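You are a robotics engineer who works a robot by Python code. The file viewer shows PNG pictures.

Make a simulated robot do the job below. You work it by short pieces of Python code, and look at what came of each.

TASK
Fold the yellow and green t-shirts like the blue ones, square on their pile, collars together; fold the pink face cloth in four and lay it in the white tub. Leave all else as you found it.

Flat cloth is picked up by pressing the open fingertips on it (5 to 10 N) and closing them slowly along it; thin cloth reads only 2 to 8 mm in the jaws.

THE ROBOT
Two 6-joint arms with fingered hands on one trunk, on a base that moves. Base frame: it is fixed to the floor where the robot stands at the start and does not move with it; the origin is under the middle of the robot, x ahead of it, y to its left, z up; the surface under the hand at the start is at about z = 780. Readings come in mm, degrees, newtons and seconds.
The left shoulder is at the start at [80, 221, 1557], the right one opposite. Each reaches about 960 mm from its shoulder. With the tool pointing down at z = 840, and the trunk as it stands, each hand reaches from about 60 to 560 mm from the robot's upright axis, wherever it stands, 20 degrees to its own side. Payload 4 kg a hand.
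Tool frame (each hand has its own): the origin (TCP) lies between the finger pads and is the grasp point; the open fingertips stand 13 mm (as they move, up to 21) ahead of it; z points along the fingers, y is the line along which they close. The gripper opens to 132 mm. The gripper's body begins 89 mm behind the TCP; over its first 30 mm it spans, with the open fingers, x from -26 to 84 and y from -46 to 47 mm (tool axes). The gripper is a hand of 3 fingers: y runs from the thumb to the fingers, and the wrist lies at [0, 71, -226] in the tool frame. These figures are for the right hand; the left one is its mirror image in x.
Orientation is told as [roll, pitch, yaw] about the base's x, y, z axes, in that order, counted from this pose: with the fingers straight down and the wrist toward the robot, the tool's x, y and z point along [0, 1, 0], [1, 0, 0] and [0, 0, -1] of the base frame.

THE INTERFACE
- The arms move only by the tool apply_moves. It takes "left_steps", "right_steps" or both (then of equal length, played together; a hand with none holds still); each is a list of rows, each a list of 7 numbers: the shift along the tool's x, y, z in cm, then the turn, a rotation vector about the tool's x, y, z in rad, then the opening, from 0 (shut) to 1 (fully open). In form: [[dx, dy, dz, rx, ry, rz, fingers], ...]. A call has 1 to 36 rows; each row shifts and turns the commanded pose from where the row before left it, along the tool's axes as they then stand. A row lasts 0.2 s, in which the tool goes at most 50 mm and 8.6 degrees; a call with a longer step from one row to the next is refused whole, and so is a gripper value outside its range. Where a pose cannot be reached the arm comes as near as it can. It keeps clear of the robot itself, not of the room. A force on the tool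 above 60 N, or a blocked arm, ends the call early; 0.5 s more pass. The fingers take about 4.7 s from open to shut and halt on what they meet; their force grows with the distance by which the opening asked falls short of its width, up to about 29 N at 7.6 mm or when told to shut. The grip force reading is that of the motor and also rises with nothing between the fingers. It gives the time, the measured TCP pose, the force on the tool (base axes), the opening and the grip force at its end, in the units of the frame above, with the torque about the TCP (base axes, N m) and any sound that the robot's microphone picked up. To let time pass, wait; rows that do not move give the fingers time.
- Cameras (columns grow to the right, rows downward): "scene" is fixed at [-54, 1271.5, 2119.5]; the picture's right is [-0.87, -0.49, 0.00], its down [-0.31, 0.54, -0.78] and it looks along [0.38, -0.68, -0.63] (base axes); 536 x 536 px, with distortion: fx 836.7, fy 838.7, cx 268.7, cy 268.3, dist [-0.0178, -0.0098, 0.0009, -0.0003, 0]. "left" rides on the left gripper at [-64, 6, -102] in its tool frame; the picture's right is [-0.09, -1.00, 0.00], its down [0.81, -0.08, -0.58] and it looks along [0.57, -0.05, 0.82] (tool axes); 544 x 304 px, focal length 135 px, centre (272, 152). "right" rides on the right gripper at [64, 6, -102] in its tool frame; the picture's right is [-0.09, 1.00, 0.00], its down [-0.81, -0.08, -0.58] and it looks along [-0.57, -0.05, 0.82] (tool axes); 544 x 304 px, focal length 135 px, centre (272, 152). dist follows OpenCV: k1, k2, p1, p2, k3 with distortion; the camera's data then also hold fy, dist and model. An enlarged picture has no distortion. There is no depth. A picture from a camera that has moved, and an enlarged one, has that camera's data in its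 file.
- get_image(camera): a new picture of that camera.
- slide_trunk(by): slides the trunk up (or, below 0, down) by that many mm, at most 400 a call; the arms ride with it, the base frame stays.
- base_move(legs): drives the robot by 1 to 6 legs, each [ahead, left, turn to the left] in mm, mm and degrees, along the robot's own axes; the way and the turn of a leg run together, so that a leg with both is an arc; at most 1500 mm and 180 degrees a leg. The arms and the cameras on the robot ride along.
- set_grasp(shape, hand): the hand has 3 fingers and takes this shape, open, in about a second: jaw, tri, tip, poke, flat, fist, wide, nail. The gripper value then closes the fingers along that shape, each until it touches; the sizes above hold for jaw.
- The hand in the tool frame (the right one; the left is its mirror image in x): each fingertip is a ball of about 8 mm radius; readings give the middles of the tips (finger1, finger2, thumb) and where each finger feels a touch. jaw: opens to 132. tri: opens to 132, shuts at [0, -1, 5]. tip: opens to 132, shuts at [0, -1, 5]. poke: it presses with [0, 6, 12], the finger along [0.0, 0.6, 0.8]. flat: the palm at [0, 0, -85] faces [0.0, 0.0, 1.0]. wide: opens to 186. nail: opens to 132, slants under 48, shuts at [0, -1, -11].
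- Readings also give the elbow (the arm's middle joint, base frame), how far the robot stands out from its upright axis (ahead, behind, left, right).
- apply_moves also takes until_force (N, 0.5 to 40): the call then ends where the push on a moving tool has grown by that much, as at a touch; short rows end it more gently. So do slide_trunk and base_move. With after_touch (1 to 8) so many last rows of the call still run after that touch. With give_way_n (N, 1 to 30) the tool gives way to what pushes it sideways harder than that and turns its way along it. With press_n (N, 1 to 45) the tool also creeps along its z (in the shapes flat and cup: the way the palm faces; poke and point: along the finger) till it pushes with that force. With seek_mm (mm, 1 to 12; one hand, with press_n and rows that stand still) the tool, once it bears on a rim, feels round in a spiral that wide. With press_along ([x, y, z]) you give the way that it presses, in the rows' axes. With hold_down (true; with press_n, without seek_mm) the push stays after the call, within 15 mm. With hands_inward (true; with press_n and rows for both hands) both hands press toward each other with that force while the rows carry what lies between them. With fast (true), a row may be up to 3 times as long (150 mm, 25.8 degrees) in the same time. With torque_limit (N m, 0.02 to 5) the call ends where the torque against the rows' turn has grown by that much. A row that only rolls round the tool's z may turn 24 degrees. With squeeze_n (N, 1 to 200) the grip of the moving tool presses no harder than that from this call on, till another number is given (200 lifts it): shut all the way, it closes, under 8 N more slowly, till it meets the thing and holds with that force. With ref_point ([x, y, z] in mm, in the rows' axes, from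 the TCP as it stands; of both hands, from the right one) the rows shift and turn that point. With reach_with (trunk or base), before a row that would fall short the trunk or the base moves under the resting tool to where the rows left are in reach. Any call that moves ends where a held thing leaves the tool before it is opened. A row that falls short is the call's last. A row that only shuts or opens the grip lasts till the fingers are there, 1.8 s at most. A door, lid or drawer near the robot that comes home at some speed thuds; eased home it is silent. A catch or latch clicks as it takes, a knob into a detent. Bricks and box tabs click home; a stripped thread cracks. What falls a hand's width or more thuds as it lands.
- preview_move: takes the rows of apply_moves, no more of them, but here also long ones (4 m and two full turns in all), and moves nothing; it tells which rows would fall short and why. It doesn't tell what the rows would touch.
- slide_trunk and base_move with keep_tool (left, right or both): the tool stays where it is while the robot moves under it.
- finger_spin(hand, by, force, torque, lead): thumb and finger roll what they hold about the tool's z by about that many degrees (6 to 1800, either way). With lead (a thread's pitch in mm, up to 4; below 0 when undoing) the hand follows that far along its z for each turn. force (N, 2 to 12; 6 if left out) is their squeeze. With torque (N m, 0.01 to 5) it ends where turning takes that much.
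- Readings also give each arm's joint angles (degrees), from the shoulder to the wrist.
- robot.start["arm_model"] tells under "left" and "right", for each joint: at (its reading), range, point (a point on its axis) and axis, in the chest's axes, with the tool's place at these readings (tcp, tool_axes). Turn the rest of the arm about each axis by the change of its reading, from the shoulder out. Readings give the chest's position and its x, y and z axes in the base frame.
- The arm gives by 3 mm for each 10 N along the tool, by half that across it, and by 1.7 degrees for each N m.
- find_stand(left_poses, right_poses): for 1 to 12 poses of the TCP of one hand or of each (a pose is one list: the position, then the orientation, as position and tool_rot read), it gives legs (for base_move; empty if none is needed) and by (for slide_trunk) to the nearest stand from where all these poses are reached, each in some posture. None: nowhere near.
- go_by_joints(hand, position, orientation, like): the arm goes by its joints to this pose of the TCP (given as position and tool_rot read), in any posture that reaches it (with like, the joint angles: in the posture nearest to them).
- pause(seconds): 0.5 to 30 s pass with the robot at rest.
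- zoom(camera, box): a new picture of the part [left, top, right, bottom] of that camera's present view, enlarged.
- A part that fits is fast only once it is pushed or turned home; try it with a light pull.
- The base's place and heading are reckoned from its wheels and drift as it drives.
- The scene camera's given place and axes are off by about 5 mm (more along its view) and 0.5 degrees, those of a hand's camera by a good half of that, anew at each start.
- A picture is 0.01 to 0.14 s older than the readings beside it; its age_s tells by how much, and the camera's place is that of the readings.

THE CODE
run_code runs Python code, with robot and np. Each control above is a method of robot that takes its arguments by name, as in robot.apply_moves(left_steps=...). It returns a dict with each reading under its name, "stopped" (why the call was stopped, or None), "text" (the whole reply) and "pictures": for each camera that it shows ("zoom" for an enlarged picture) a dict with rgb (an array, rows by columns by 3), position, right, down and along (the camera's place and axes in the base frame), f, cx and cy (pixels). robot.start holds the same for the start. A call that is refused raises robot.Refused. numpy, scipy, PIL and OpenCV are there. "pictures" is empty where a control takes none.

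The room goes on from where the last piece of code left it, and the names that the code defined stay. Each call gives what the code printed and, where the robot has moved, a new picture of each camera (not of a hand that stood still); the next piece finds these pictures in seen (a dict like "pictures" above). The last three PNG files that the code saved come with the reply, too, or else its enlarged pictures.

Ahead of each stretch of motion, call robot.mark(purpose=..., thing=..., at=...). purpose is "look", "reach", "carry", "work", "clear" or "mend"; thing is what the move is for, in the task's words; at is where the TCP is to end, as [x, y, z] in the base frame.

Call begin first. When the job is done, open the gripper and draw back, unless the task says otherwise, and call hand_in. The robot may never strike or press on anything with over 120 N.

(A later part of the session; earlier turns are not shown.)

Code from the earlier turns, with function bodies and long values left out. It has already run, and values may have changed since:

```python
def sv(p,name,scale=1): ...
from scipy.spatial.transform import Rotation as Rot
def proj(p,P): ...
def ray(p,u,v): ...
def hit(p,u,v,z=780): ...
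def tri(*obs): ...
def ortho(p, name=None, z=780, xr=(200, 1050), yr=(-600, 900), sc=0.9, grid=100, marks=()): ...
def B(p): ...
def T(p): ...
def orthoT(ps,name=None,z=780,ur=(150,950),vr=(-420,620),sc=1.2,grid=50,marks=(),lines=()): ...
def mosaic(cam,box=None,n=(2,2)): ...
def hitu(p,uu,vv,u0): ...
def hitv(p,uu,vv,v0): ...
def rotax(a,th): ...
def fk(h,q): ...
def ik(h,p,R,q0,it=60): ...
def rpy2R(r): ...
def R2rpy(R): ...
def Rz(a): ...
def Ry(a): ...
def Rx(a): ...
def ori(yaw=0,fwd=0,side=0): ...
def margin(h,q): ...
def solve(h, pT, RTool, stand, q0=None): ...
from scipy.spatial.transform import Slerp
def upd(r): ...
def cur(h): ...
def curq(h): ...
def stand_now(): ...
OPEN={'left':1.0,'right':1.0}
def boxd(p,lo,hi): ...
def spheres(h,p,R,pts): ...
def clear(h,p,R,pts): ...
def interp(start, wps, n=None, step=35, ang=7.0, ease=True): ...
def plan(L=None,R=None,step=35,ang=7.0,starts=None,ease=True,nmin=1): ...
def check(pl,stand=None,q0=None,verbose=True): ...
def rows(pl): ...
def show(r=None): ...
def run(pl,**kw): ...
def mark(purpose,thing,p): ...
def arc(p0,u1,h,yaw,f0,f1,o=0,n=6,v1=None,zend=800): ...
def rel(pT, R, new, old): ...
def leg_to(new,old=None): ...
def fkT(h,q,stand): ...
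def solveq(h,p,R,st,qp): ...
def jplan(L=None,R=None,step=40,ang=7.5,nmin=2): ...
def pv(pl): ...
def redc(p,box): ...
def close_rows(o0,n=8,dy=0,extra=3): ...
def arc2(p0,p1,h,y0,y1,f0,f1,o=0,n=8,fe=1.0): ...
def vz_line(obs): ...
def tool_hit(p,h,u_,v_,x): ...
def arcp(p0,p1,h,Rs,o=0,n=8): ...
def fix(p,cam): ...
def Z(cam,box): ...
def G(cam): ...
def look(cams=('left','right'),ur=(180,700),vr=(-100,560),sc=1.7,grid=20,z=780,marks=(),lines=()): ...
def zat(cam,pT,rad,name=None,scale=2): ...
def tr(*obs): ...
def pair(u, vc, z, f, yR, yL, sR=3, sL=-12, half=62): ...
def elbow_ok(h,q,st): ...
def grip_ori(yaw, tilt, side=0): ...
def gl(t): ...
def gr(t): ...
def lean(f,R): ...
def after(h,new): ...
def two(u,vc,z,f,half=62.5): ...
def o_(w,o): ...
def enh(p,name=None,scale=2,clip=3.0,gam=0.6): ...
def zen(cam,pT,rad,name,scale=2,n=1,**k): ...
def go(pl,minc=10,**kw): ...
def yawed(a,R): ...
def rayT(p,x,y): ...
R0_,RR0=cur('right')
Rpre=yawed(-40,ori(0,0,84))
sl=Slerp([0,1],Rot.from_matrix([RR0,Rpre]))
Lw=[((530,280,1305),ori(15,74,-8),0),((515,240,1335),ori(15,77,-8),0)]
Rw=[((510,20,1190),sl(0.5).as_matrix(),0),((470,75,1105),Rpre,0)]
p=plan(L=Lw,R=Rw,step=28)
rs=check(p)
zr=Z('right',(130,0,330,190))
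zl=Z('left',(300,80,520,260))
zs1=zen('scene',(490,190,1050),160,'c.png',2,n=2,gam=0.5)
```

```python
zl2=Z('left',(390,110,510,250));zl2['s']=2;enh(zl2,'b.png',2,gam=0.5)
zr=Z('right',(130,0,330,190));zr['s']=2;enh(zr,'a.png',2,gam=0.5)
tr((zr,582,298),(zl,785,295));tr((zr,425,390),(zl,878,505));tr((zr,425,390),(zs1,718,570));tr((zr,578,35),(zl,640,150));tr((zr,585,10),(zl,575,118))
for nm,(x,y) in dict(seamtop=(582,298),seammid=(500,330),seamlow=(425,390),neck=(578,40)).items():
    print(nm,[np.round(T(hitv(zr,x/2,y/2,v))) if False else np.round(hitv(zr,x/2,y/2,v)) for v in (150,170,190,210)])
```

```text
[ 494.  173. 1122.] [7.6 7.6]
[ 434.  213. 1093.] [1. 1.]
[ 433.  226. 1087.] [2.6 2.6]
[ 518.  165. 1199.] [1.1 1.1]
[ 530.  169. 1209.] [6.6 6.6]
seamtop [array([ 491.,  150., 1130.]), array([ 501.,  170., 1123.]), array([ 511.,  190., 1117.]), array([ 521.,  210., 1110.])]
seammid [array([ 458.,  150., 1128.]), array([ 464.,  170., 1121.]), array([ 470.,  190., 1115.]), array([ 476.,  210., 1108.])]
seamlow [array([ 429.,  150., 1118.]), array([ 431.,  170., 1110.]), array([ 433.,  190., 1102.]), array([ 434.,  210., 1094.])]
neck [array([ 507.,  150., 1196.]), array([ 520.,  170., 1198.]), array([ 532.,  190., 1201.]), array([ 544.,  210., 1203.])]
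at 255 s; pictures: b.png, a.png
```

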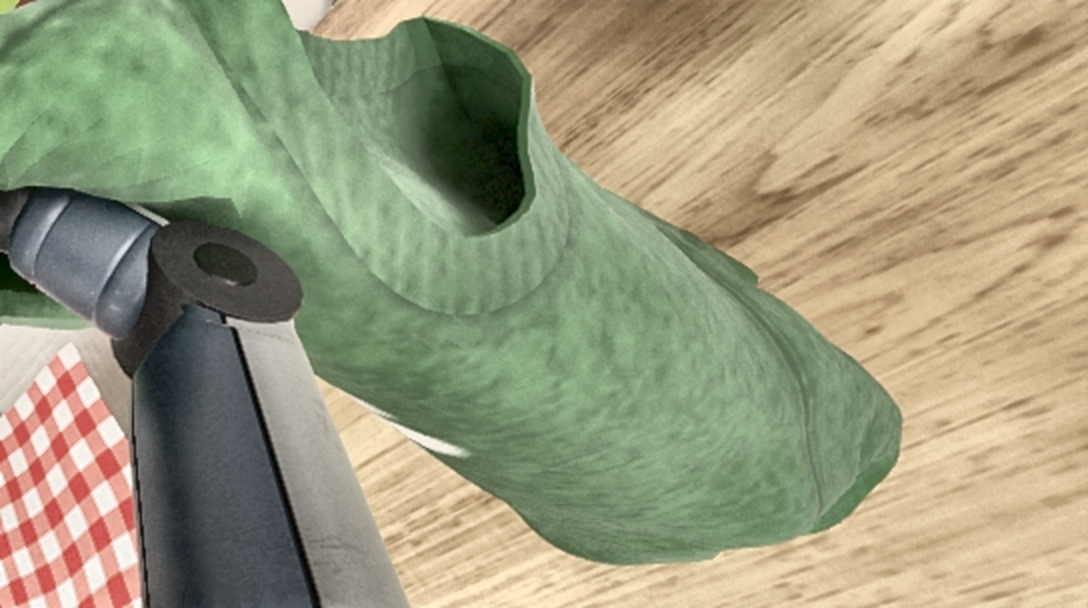

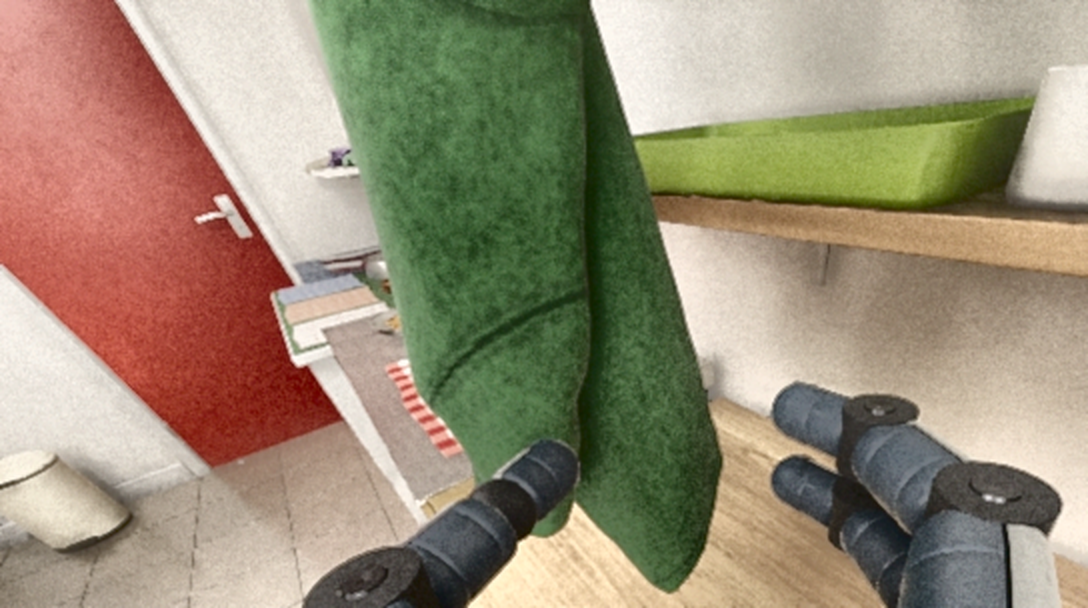

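```python
L0,RL0=cur('left')
for a,P in [(-60,(500,215,1334)),(-70,(500,200,1334)),(-75,(480,200,1334)),(-80,(490,190,1320))]:
    p=plan(L=[(P,yawed(a,RL0),0)],step=28)
    print(a,P);rs=check(p);pv(p)
```

```text
-60 (500, 215, 1334)
left {'n': 10, 'err': np.float64(50.9), 'margin': 0, 'jump': 7, 'clear': (236, 'tray', 10), 'q': array([   6.,   14.,  122.,   52., -115.,  -20.])}
['left hand would fall short: row 8, 9 (row 8: joint 5 at its end (1 is at the shoulder); short by 2.0 mm and 4.0 degrees; no clear posture reaches the last pose from here; it does with the base 0.0 mm ahead and 100.0 to the left; it does with the tool turned by [-2.0, -6.0, 14.0] degrees about the base axes; with reach_with the robot looks for a place from which the rows are in reach)']
-70 (500, 200, 1334)
left {'n': 11, 'err': np.float64(77.1), 'margin': 0, 'jump': 7, 'clear': (229, 'tray', 11), 'q': array([   5.,   18.,  116.,   55., -115.,  -27.])}
['left hand would fall short: row 8, 9, 10 (row 8: joint 5 at its end (1 is at the shoulder); short by 3.0 mm and 5.0 degrees; no clear posture reaches the last pose from here; it does with the base 0.0 mm ahead and 200.0 to the left; it does with the tool turned by [-3.0, -6.0, 14.0] degrees about the base axes; with reach_with the robot looks for a place from which the rows are in reach)']
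-75 (480, 200, 1334)
left {'n': 12, 'err': np.float64(101.3), 'margin': 0, 'jump': 7, 'clear': (240, 'tray', 12), 'q': array([   6.,   18.,  117.,   58., -115.,  -29.])}
['left hand would fall short: row 8, 9, 10, 11 (row 8: joint 5 at its end (1 is at the shoulder); short by 4.0 mm and 5.0 degrees; no clear posture reaches the last pose from here; it does with the base 0.0 mm ahead and 200.0 to the left; it does with the tool turned by [-11.0, -8.0, 6.0] degrees about the base axes; with reach_with the robot looks for a place from which the rows are in reach)']
-80 (490, 190, 1320)
left {'n': 13, 'err': np.float64(100.1), 'margin': 0, 'jump': 7, 'clear': (217, 'tray', 13), 'q': array([   5.,   20.,  111.,   56., -115.,  -35.])}
['left hand would fall short: row 9, 10, 11, 12 (row 9: joint 5 at its end (1 is at the shoulder); short by 4.0 mm and 7.0 degrees; no clear posture reaches the last pose from here; it does with the base 0.0 mm ahead and 200.0 to the left; it does with the tool turned by [-8.0, -10.0, 27.0] degrees about the base axes; with reach_with the robot looks for a place from which the rows are in reach)']
at 255 s; pictures: scene
```

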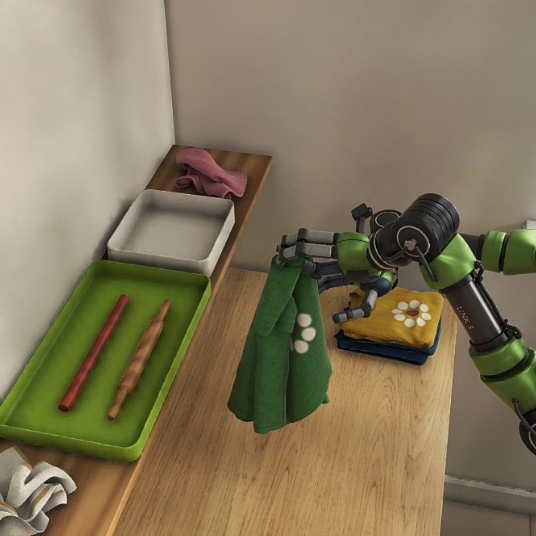

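```python
st=stand_now();ql=curq('left');qr=curq('right')
off=np.array([500,170,1123.])-L0
res=[]
for u in (440,480,520,560,600):
  for v in (160,200,240,280):
    for z in (1290,1334):
      amax=None;q=ql
      for a in range(-20,-91,-5):
        qn,e,_=solve('left',(u,v,z),yawed(a,RL0),st,q)
        if e>0.5 or margin('left',qn)<2:break
        amax=a;q=qn
      if amax is None: continue
      P=np.array([u,v,z])+Rz(amax)@off
      bmax=None;q=qr
      for b in range(-40,21,5):
        Rr=yawed(b,ori(0,0,88))
        qn,e,_=solve('right',P-Rr[:,2]*45,Rr,st,q)
        if e>0.5 or margin('right',qn)<2:break
        bmax=b;q=qn
      if bmax is None: continue
      res.append((-33+amax-(-90+bmax),u,v,z,amax,bmax))
for x in sorted(res)[:14]:print(x)
```

```text
(17, 600, 160, 1290, -65, -25)
(17, 600, 200, 1290, -60, -20)
(17, 600, 240, 1290, -55, -15)
(17, 600, 280, 1290, -50, -10)
(22, 560, 160, 1290, -60, -25)
(22, 560, 200, 1290, -55, -20)
(27, 520, 160, 1290, -60, -30)
(27, 520, 200, 1290, -55, -25)
(27, 560, 240, 1290, -50, -20)
(27, 560, 280, 1290, -45, -15)
(32, 440, 160, 1290, -55, -30)
(32, 440, 200, 1290, -50, -25)
(32, 480, 160, 1290, -55, -30)
(32, 480, 200, 1290, -50, -25)
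at 255 s; pictures: none, as the robot has not moved
```

```python
ok=None
for a,lean_,P in [(-62,86,(560,215,1312)),(-58,86,(560,215,1312)),(-55,86,(560,215,1312)),(-55,82,(560,215,1305)),(-52,82,(560,215,1305))]:
    p=plan(L=[(P,yawed(a,ori(15,lean_,-8)),0)],step=22,ang=5.5)
    print(a,P);rs=check(p)
    if rs['left']['err']<0.5 and rs['left']['margin']>=2 and pv(p): ok=p;break
mark('work','green t-shirt',P)
go(ok);show()
```

```text
-62 (560, 215, 1312)
left {'n': 13, 'err': np.float64(0.0), 'margin': 5, 'jump': 6, 'clear': (171, 'tray', 13), 'q': array([   7.,   17.,  107.,   55., -110.,  -31.])}
['every row is in reach']
left {'n': 13, 'err': np.float64(0.0), 'margin': 5, 'jump': 6, 'clear': (171, 'tray', 13), 'q': array([   7.,   17.,  107.,   55., -110.,  -31.])}
['every row is in reach']
left [ 559.7  215.1 1312.7] z [ 0.46 -0.89 -0.06] y [0.38 0.13 0.92] F [0.5, 0.2, 0.8] gap 9.9 gf 28.9 q [   7.   16.  108.   55. -110.  -31.]
right [ 470.8   74.1 1104.5] z [ 0.63  0.77 -0.1 ] y [ 0.77 -0.64  0.01] F [0.9, -0.3, -1.0] gap 56.1 gf 0.0 q [  12.   -4.   88.   84. -102.   -4.]
stand [ -42.5  148.4    0.  1579.8] t 257.7 stopped None
at 258 s; pictures: scene, left
```

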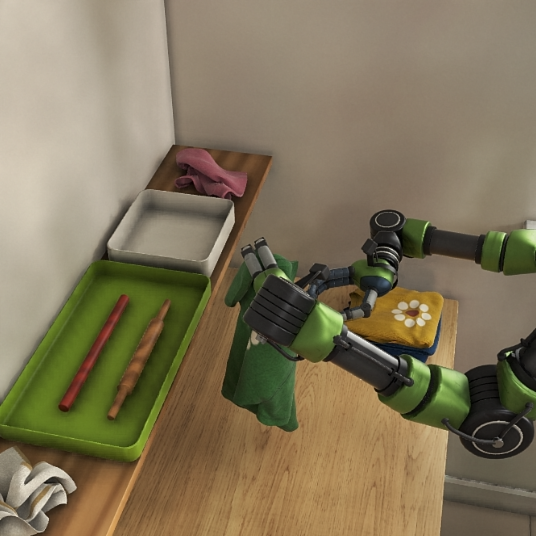

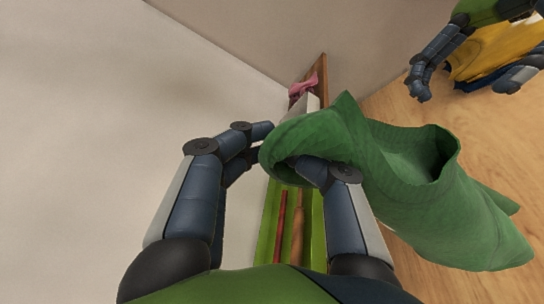

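```python
zr=Z('right',(130,0,380,200));zr['s']=2;enh(zr,'a.png',2,gam=0.5)
zl=zen('left',(500,190,1130),110,'b.png',2,gam=0.5)
zs1=zen('scene',(510,190,1100),170,'c.png',2,n=1,gam=0.5)
```

```text
at 259 s; pictures: a.png, b.png, c.png
```

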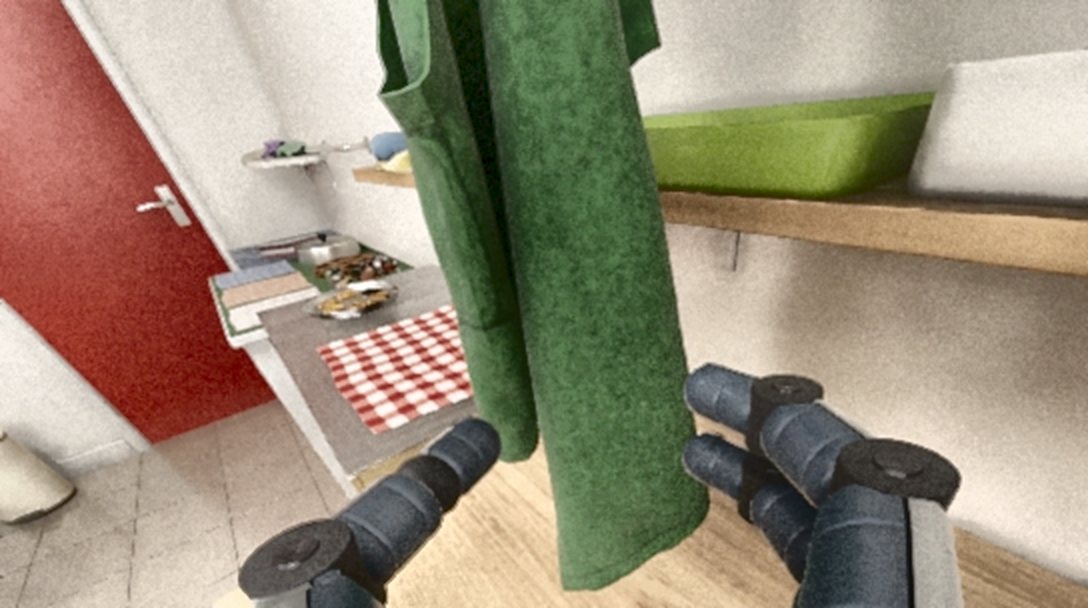

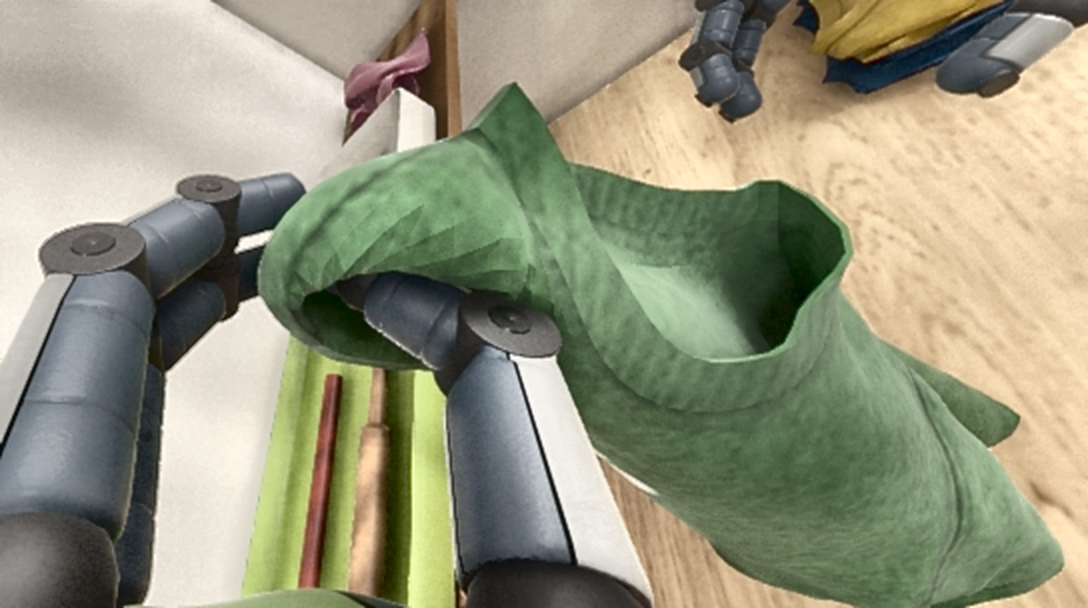

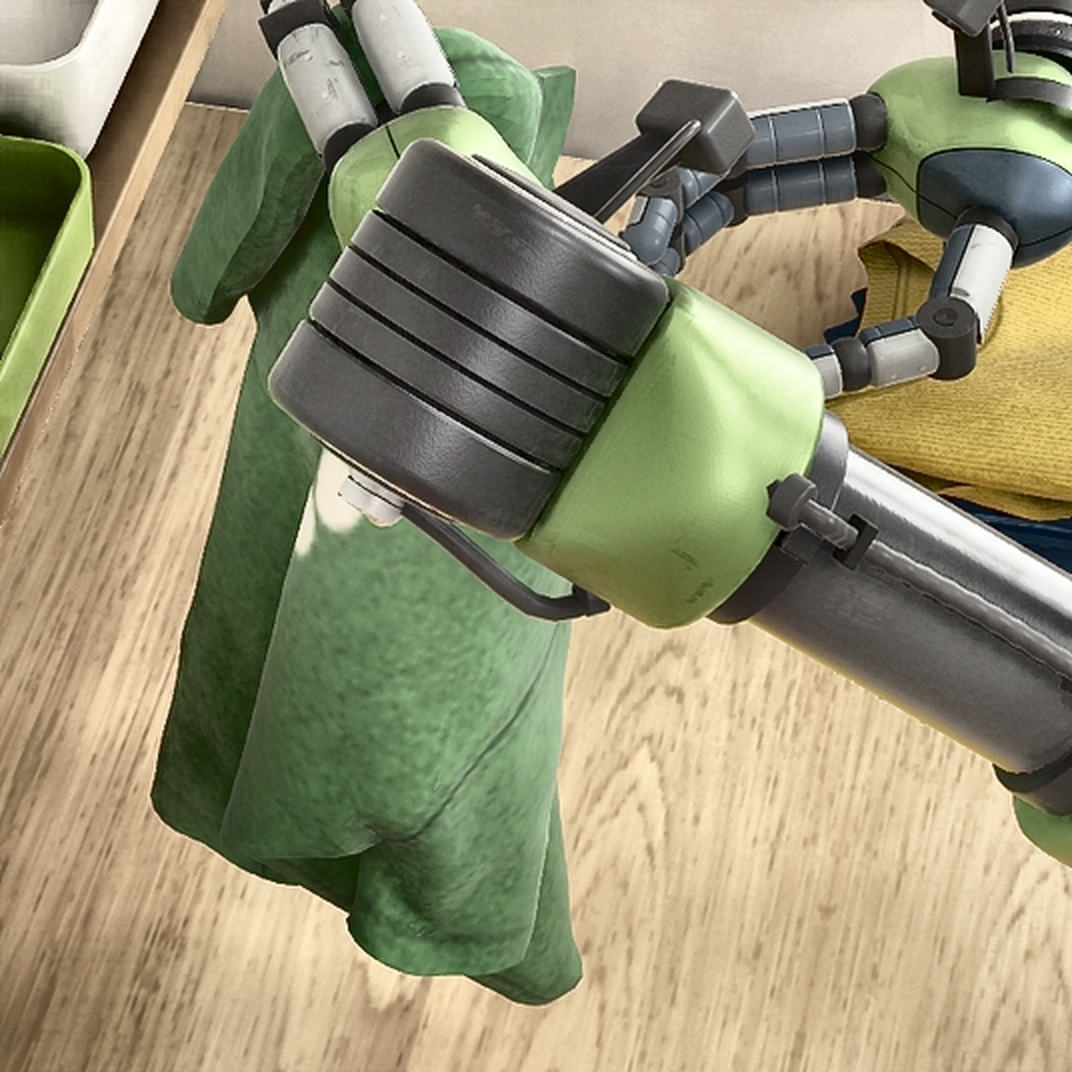

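```python
r=upd(robot.pause(seconds=3))
zr=Z('right',(150,0,350,180));zr['s']=2;enh(zr,'a.png',2,gam=0.5)
zl=Z('left',(380,100,544,280));zl['s']=2;enh(zl,'b.png',2,gam=0.5)
zs1=zen('scene',(510,200,1080),140,'c.png',2,n=1,gam=0.5)
```

```text
at 262 s; pictures: scene, a.png, b.png, c.png
```

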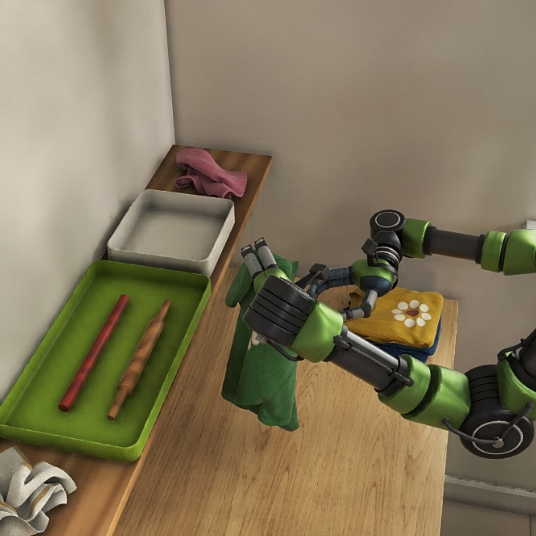

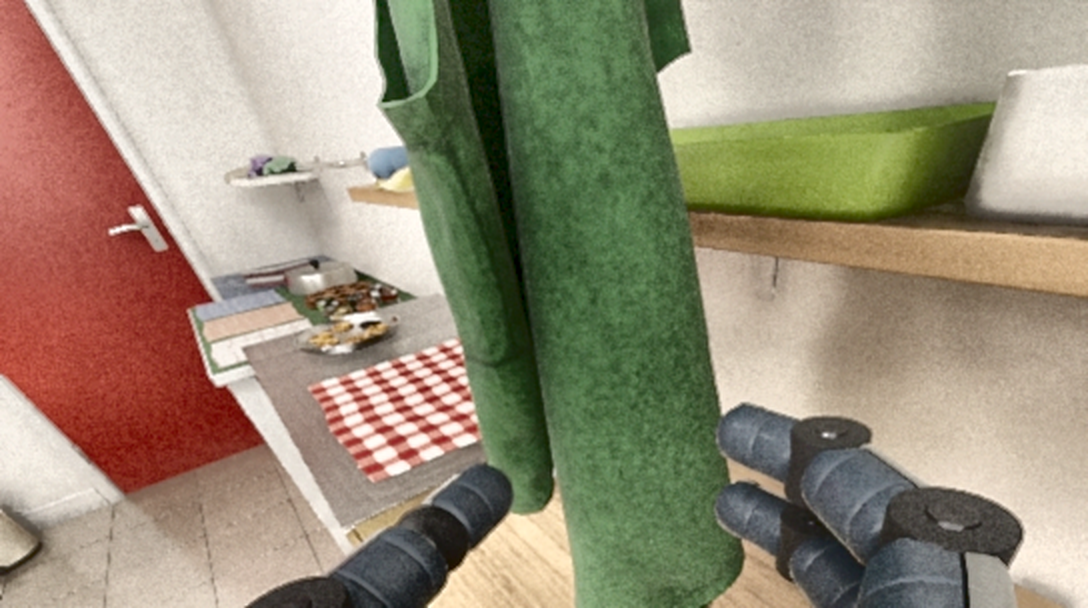

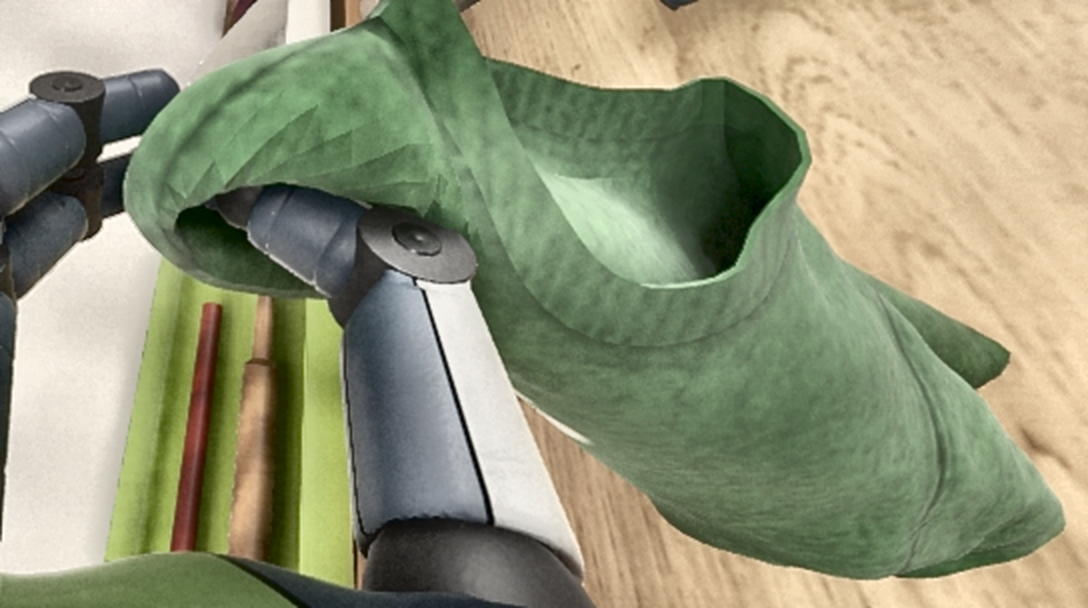

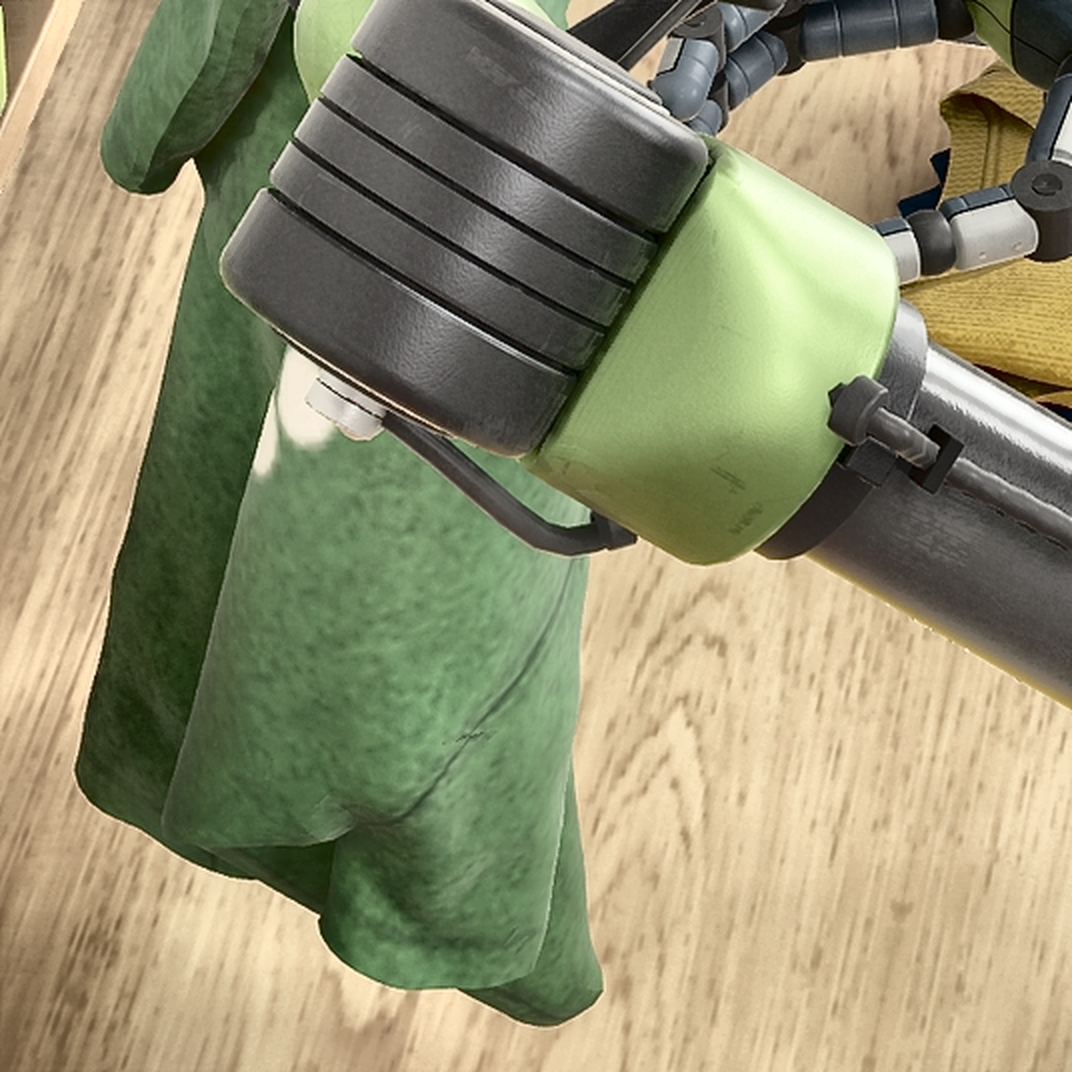

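```python
for nm,o in [('neck',((zr,383,105),(zl,805,140))),('neck2',((zr,425,95),(zl,725,78))),('seam top',((zr,475,358),(zl,878,290))),('seam top s',((zr,472,355),(zs1,583,565))),('seam top ls',((zl,880,292),(zs1,583,565))),('armpit',((zl,900,572),(zs1,395,820))),('sleeve low',((zr,505,505),(zl,1063,515))),('sleeve low s',((zl,1063,515),(zs1,530,970))),('hem fold',((zl,1008,355),(zs1,600,995)))]:
    print(nm,end=' ');tr(*o)
for nm,(x,y) in dict(seamL=(468,355),seamR=(532,365),foldL=(535,330),foldR=(712,330),fold_mid=(600,330)).items():
    print(nm,[np.round(hitv(zr,x/2,y/2,v)) for v in (170,190,210,230,250)])
```

```text
neck [ 482.  194. 1188.] [1. 1.]
neck2 [ 488.  171. 1188.] [0.4 0.4]
seam top [ 493.  204. 1100.] [0.6 0.6]
seam top s [ 496.  221. 1095.] [1.6 1.6]
seam top ls [ 498.  196. 1069.] [1. 1.]
armpit [ 527.  278. 1050.] [3.2 3.2]
sleeve low [498. 251. 979.] [1.3 1.3]
sleeve low s [499. 250. 971.] [1.2 1.2]
hem fold [494. 176. 879.] [0. 0.]
seamL [array([ 477.,  170., 1115.]), array([ 484.,  190., 1108.]), array([ 491.,  210., 1100.]), array([ 498.,  230., 1093.]), array([ 506.,  250., 1085.])]
seamR [array([ 503.,  170., 1102.]), array([ 513.,  190., 1093.]), array([ 523.,  210., 1084.]), array([ 533.,  230., 1076.]), array([ 544.,  250., 1067.])]
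foldL [array([ 507.,  170., 1116.]), array([ 518.,  190., 1108.]), array([ 529.,  210., 1101.]), array([ 540.,  230., 1094.]), array([ 551.,  250., 1086.])]
foldR [array([ 619.,  170., 1083.]), array([ 642.,  190., 1072.]), array([ 666.,  210., 1061.]), array([ 690.,  230., 1050.]), array([ 713.,  250., 1039.])]
fold_mid [array([ 540.,  170., 1106.]), array([ 555.,  190., 1098.]), array([ 570.,  210., 1089.]), array([ 584.,  230., 1081.]), array([ 599.,  250., 1072.])]
at 262 s; pictures: none, as the robot has not moved
```

```python
R2=yawed(-26,ori(0,0,88));P=np.array([502,227,1110.])
p=plan(R=[(P-R2[:,2]*75+np.array([-3,0,0]),yawed(-28,ori(0,0,87)),0.32),(P,R2,0.32)],step=22)
mark('reach','green t-shirt',P)
go(p);show()
zr=zen('right',P,60,'a.png',2,n=2,gam=0.5)
zl=Z('left',(380,100,544,280));zl['s']=2;enh(zl,'b.png',2,gam=0.5)
```

```text
right {'n': 9, 'err': np.float64(0.1), 'margin': 13, 'jump': 4, 'clear': (140, 'shelf', 9), 'q': array([ -9.,  10.,  69.,  88., -95., -10.])}
['every row is in reach']
left [ 560.   215.6 1312.3] z [ 0.46 -0.89 -0.06] y [0.38 0.13 0.92] F [0.4, 0.1, 0.7] gap 9.0 gf 28.9 q [   7.   16.  108.   55. -110.  -31.]
right [ 502.3  227.4 1110. ] z [ 0.44  0.9  -0.04] y [ 0.9  -0.44 -0.  ] F [1.0, -0.4, -1.2] gap 40.8 gf 0.1 q [ -9.  10.  70.  88. -94.  -9.]
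stand [ -42.5  148.4    0.  1579.8] t 264.9 stopped None
at 266 s; pictures: scene, right, a.png, b.png
```

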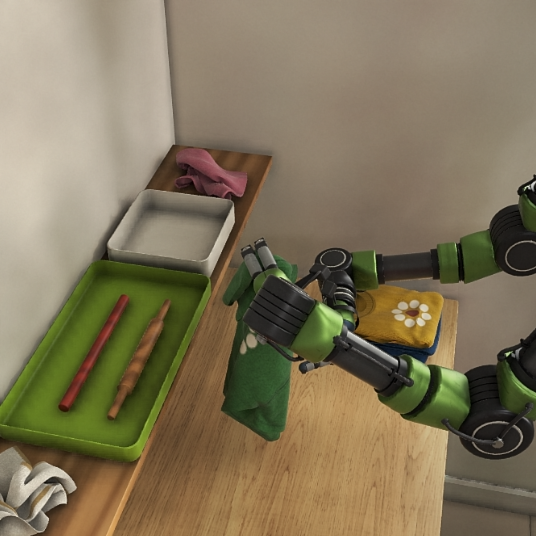

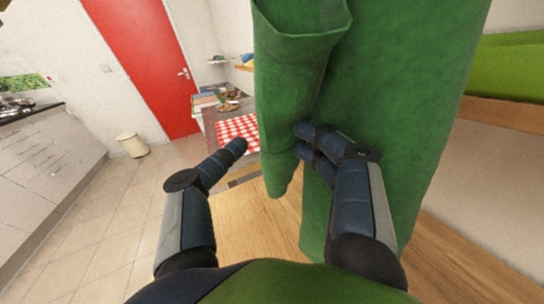

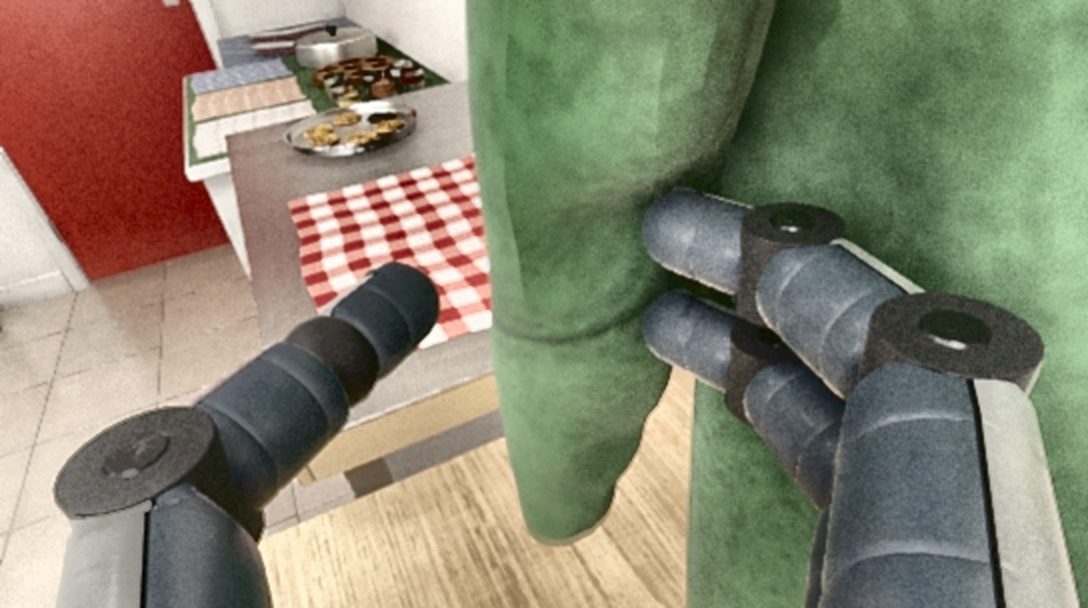

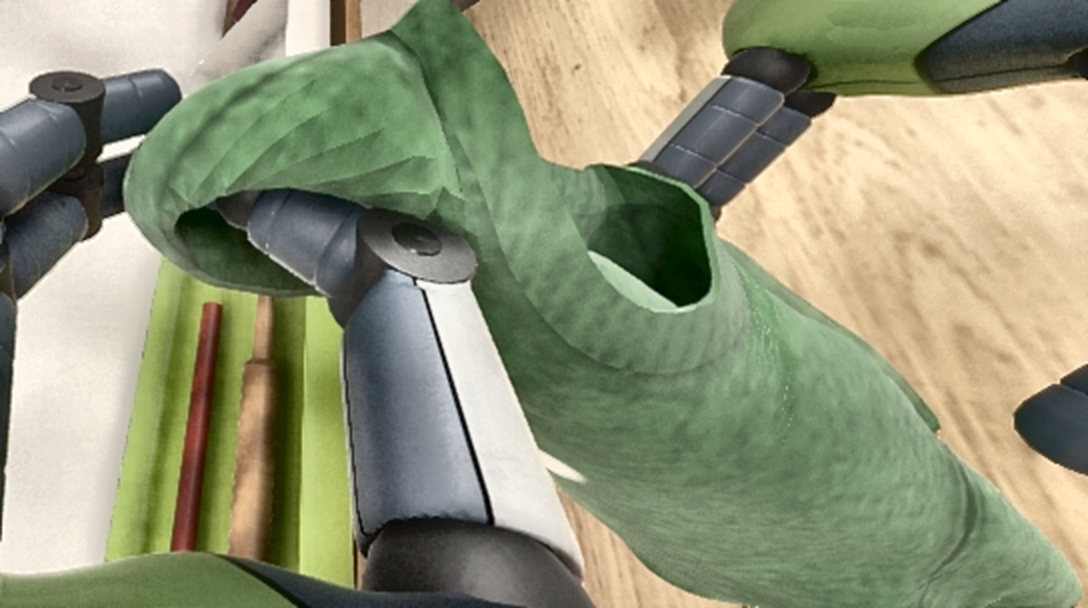

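```python
zr=zen('right',P,60,'a.png',2,n=1,gam=0.5)
zl=Z('left',(440,160,544,270));zl['s']=2;enh(zl,'b.png',2,gam=0.5)
zs1=zen('scene',(500,235,1090),80,'c.png',2,n=1,gam=0.5)
```

```text
at 268 s; pictures: a.png, b.png, c.png
```

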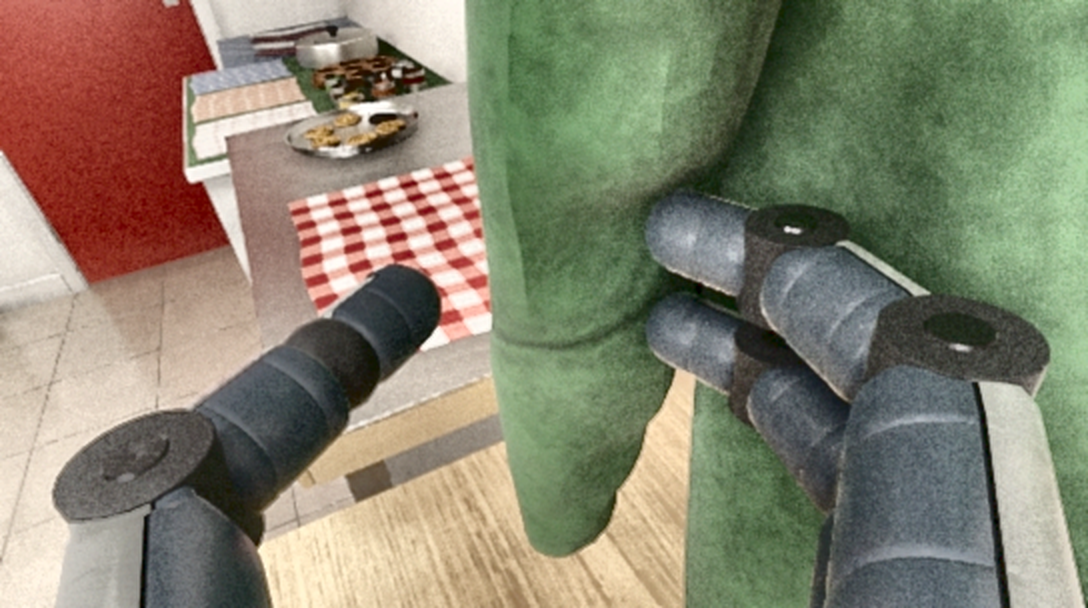

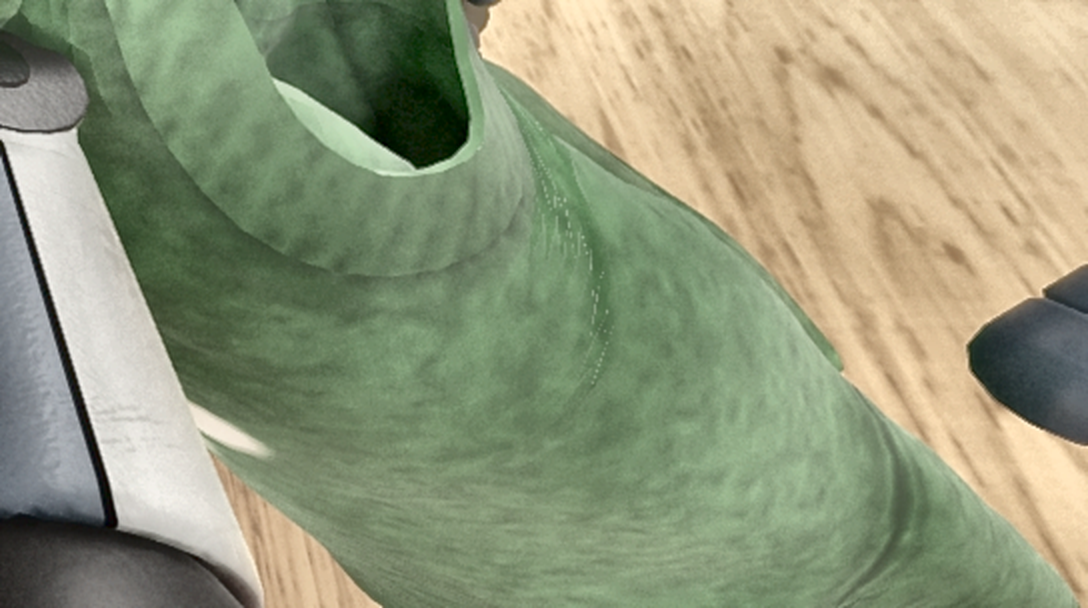

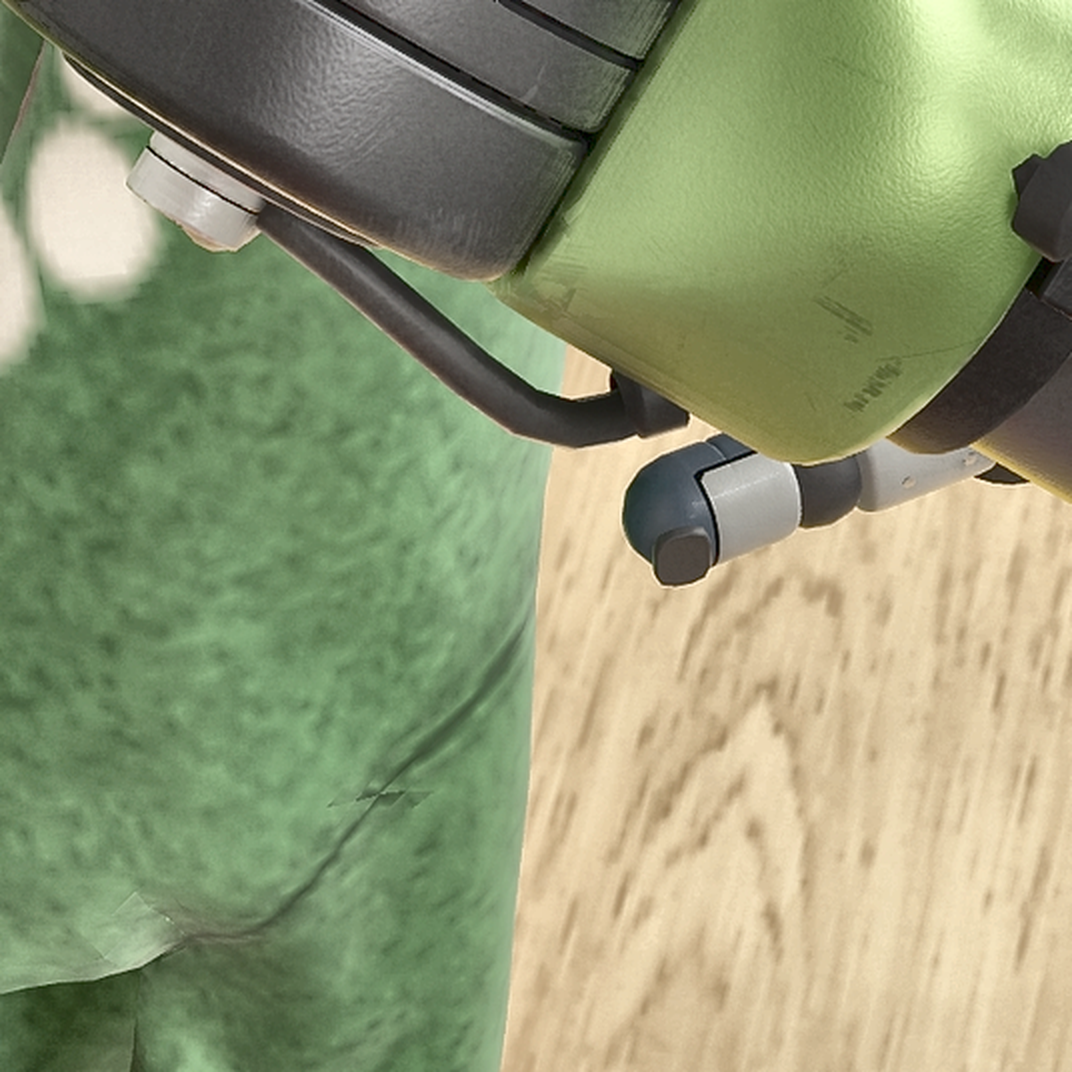

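```python
Pc,Rc=cur('right')
for o in [((zr,495,333),(zl,885,425)),((zr,520,343),(zl,885,425)),((zr,495,333),(zs1,530,610)),((zl,888,428),(zs1,530,610)),((zr,555,346),(zl,885,420)),((zr,400,305),(zl,1020,360),(zs1,675,505))]:
    X=tr(*o);print('   tool',np.round(Rc.T@(X-Pc)))
for nm,(x,y) in dict(seamN=(555,346),seamL=(495,333),seamR=(640,305)).items():
    out=[]
    for v in (215,225,235,245,255):
        X=hitv(zr,x/2,y/2,v);out.append(np.round(Rc.T@(X-Pc)))
    print(nm,out)
```

```text
[ 497.  249. 1091.] [0.5 0.5]
   tool [-18. -14.  18.]
[ 500.  248. 1087.] [2.9 2.9]
   tool [-23. -11.  18.]
[ 498.  250. 1091.] [0.5 0.5]
   tool [-19. -14.  20.]
[ 498.  250. 1090.] [1.1 1.1]
   tool [-19. -14.  19.]
[ 504.  246. 1084.] [6.9 6.9]
   tool [-25.  -7.  18.]
[ 478.  243. 1111.] [1.6 1.8 0.8]
   tool [  1. -28.   3.]
seamN [array([ -1.,   2., -13.]), array([-9.,  1., -2.]), array([-17.,   0.,   9.]), array([-25.,  -0.,  20.]), array([-33.,  -1.,  32.])]
seamL [array([  7.,  -8., -18.]), array([ -1., -10.,  -7.]), array([ -8., -11.,   3.]), array([-15., -13.,  14.]), array([-22., -15.,  24.])]
seamR [array([ 2., 18., -5.]), array([-6., 19.,  7.]), array([-14.,  21.,  19.]), array([-22.,  22.,  31.]), array([-30.,  24.,  44.])]
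at 268 s; pictures: none, as the robot has not moved
```

```python
rw=[[0,0.2,0,0,0,0,0.40],[0,0.2,0.2,0,0,0,0.48],[0,0,0.5,0,0,0,0.48],[0,0,0.5,0,0,0,0.48],[0,0,0,0,0,0,0.48],[0,0,0,0,0,0,0.48]]
r=upd(robot.apply_moves(right_steps=rw));OPEN['right']=0.48;show()
P=cur('right')[0]
zr=zen('right',P,70,'a.png',2,n=1,gam=0.5)
zl=Z('left',(420,130,544,270));zl['s']=2;enh(zl,'b.png',2,gam=0.5)
zs1=zen('scene',(500,235,1090),80,'c.png',2,n=1,gam=0.5)
```

```text
left [ 559.9  215.7 1312.4] z [ 0.46 -0.89 -0.06] y [0.38 0.13 0.92] F [0.5, 0.0, 0.7] gap 9.0 gf 29.1 q [   7.   16.  108.   55. -110.  -31.]
right [ 511.   235.6 1110. ] z [ 0.44  0.9  -0.04] y [ 0.9  -0.44 -0.  ] F [0.2, -1.4, -1.8] gap 62.4 gf 0.0 q [-10.  11.  68.  88. -94.  -9.]
stand [ -42.5  148.4    0.  1579.8] t 268.9 stopped None
at 270 s; pictures: scene, right, a.png, b.png, c.png
```

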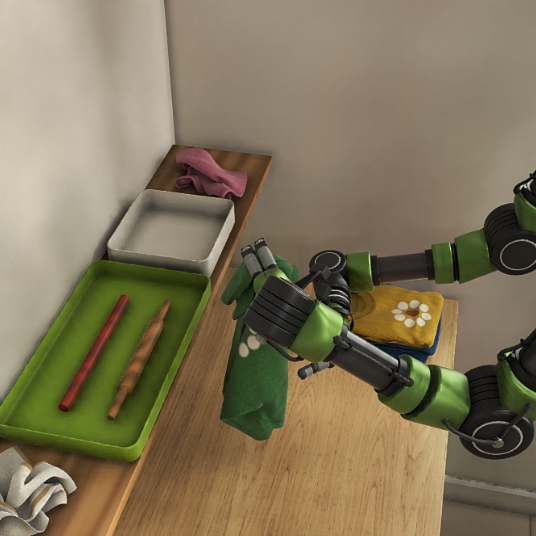

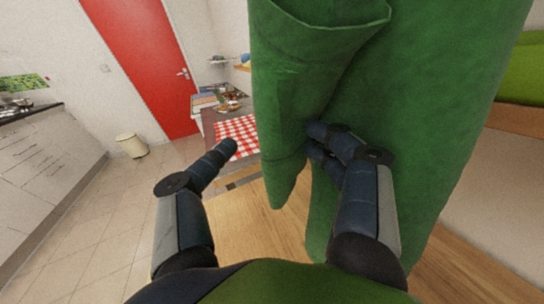

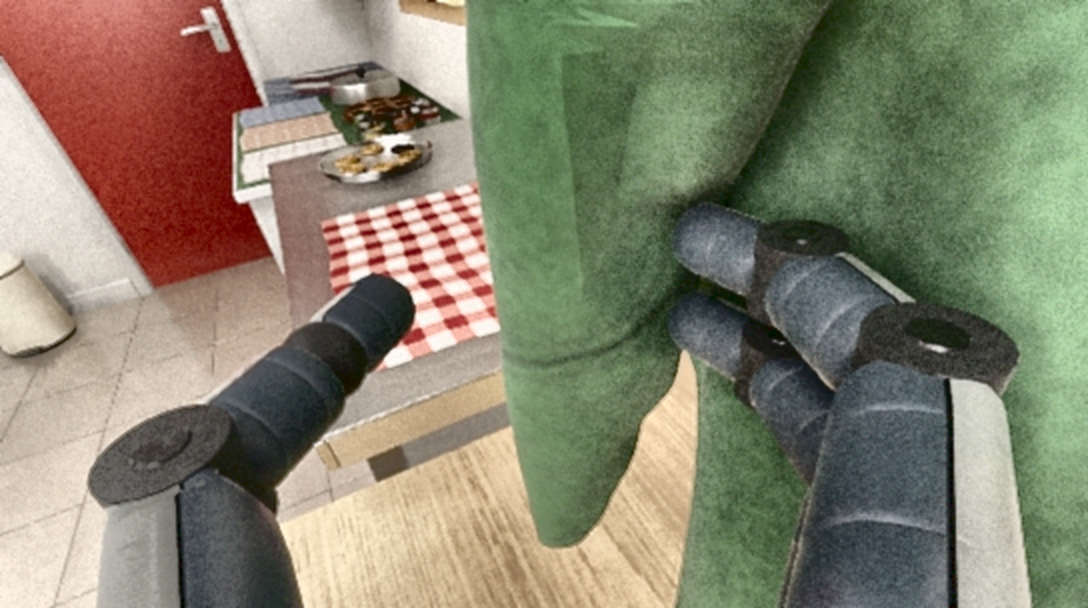

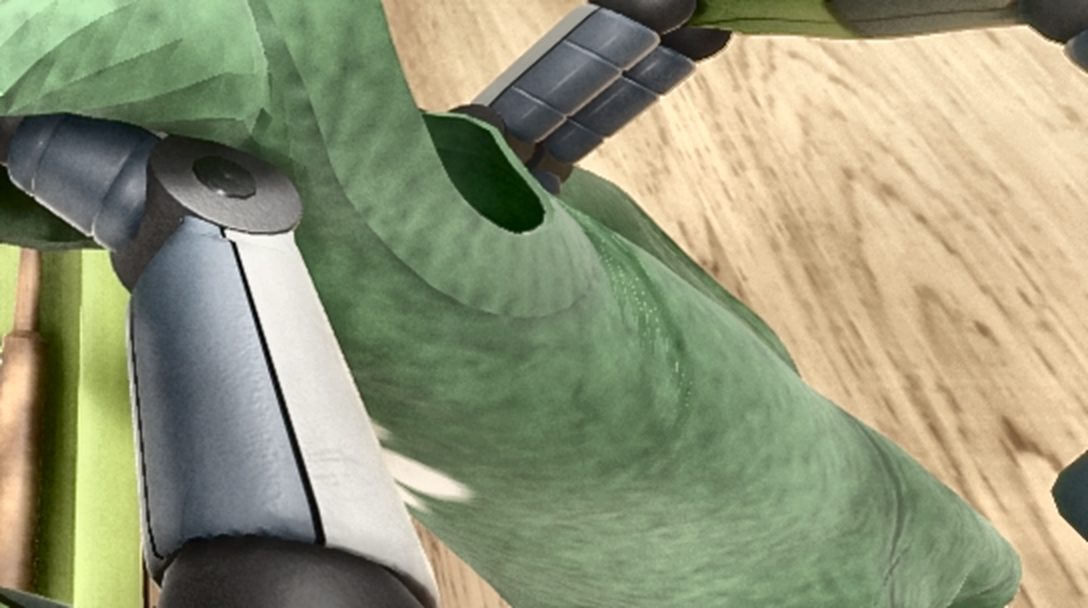

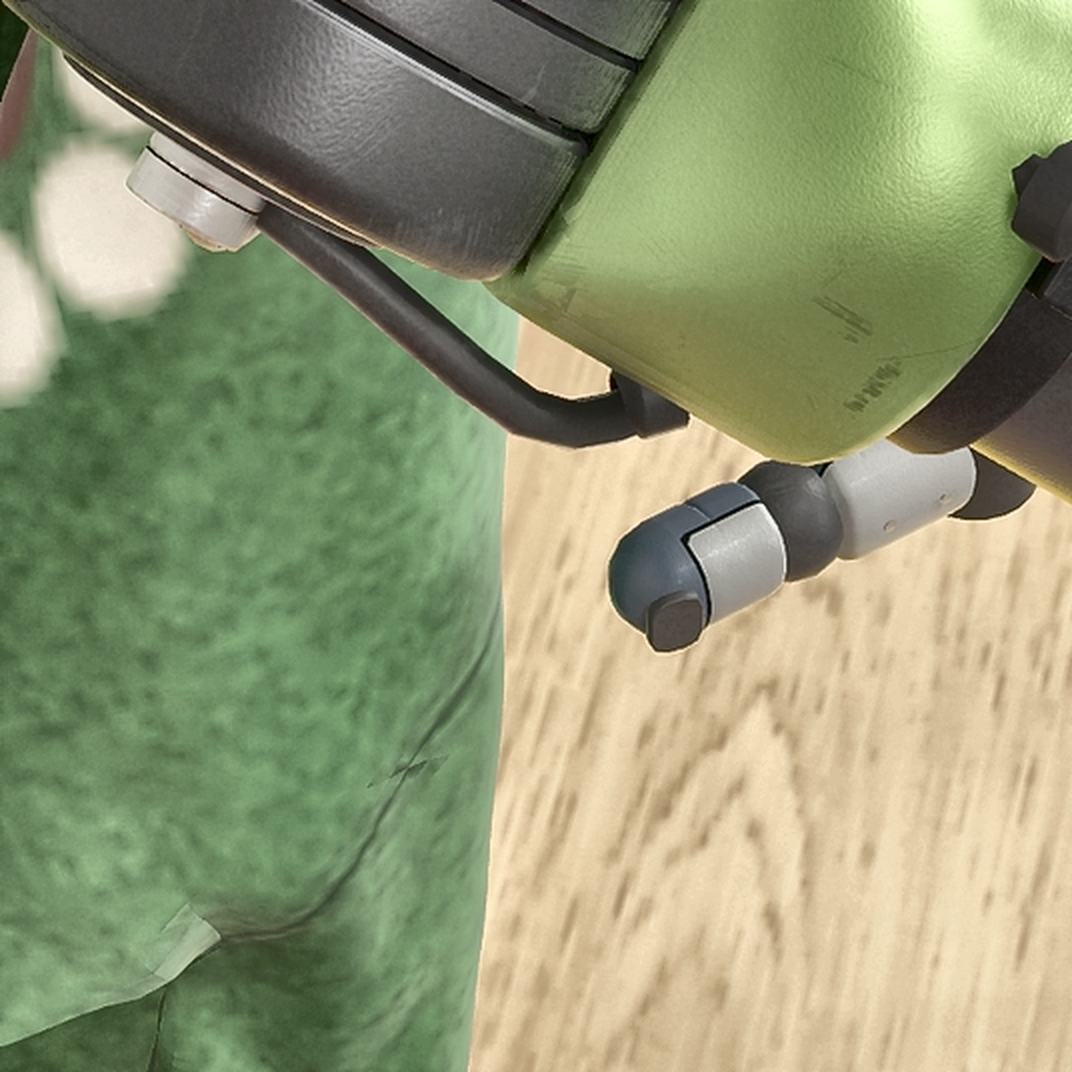

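```python
Pc,Rc=cur('right');F=Pc+Rc@np.array([0,39,5.])
Rn=yawed(-28,Rc);Pn=F-Rn@np.array([0,39,5.]);print(Pn)
p=plan(R=[(Pn,Rn,0.48)],step=20,ang=7)
go(p)
zr=zen('right',Pn,70,'a.png',2,n=1,gam=0.5)
zl=Z('left',(420,130,544,290));zl['s']=2;enh(zl,'b.png',2,gam=0.5)
zs1=zen('scene',(510,245,1090),80,'c.png',2,n=1,gam=0.5)
```

```text
[ 521.37949877  251.52819674 1110.        ]
right {'n': 5, 'err': np.float64(0.1), 'margin': 21, 'jump': 11, 'clear': (132, 'shelf', 0), 'q': array([-22.,  -0.,  82.,  94., -54.,  -7.])}
['every row is in reach']
at 272 s; pictures: scene, right, a.png, b.png, c.png
```

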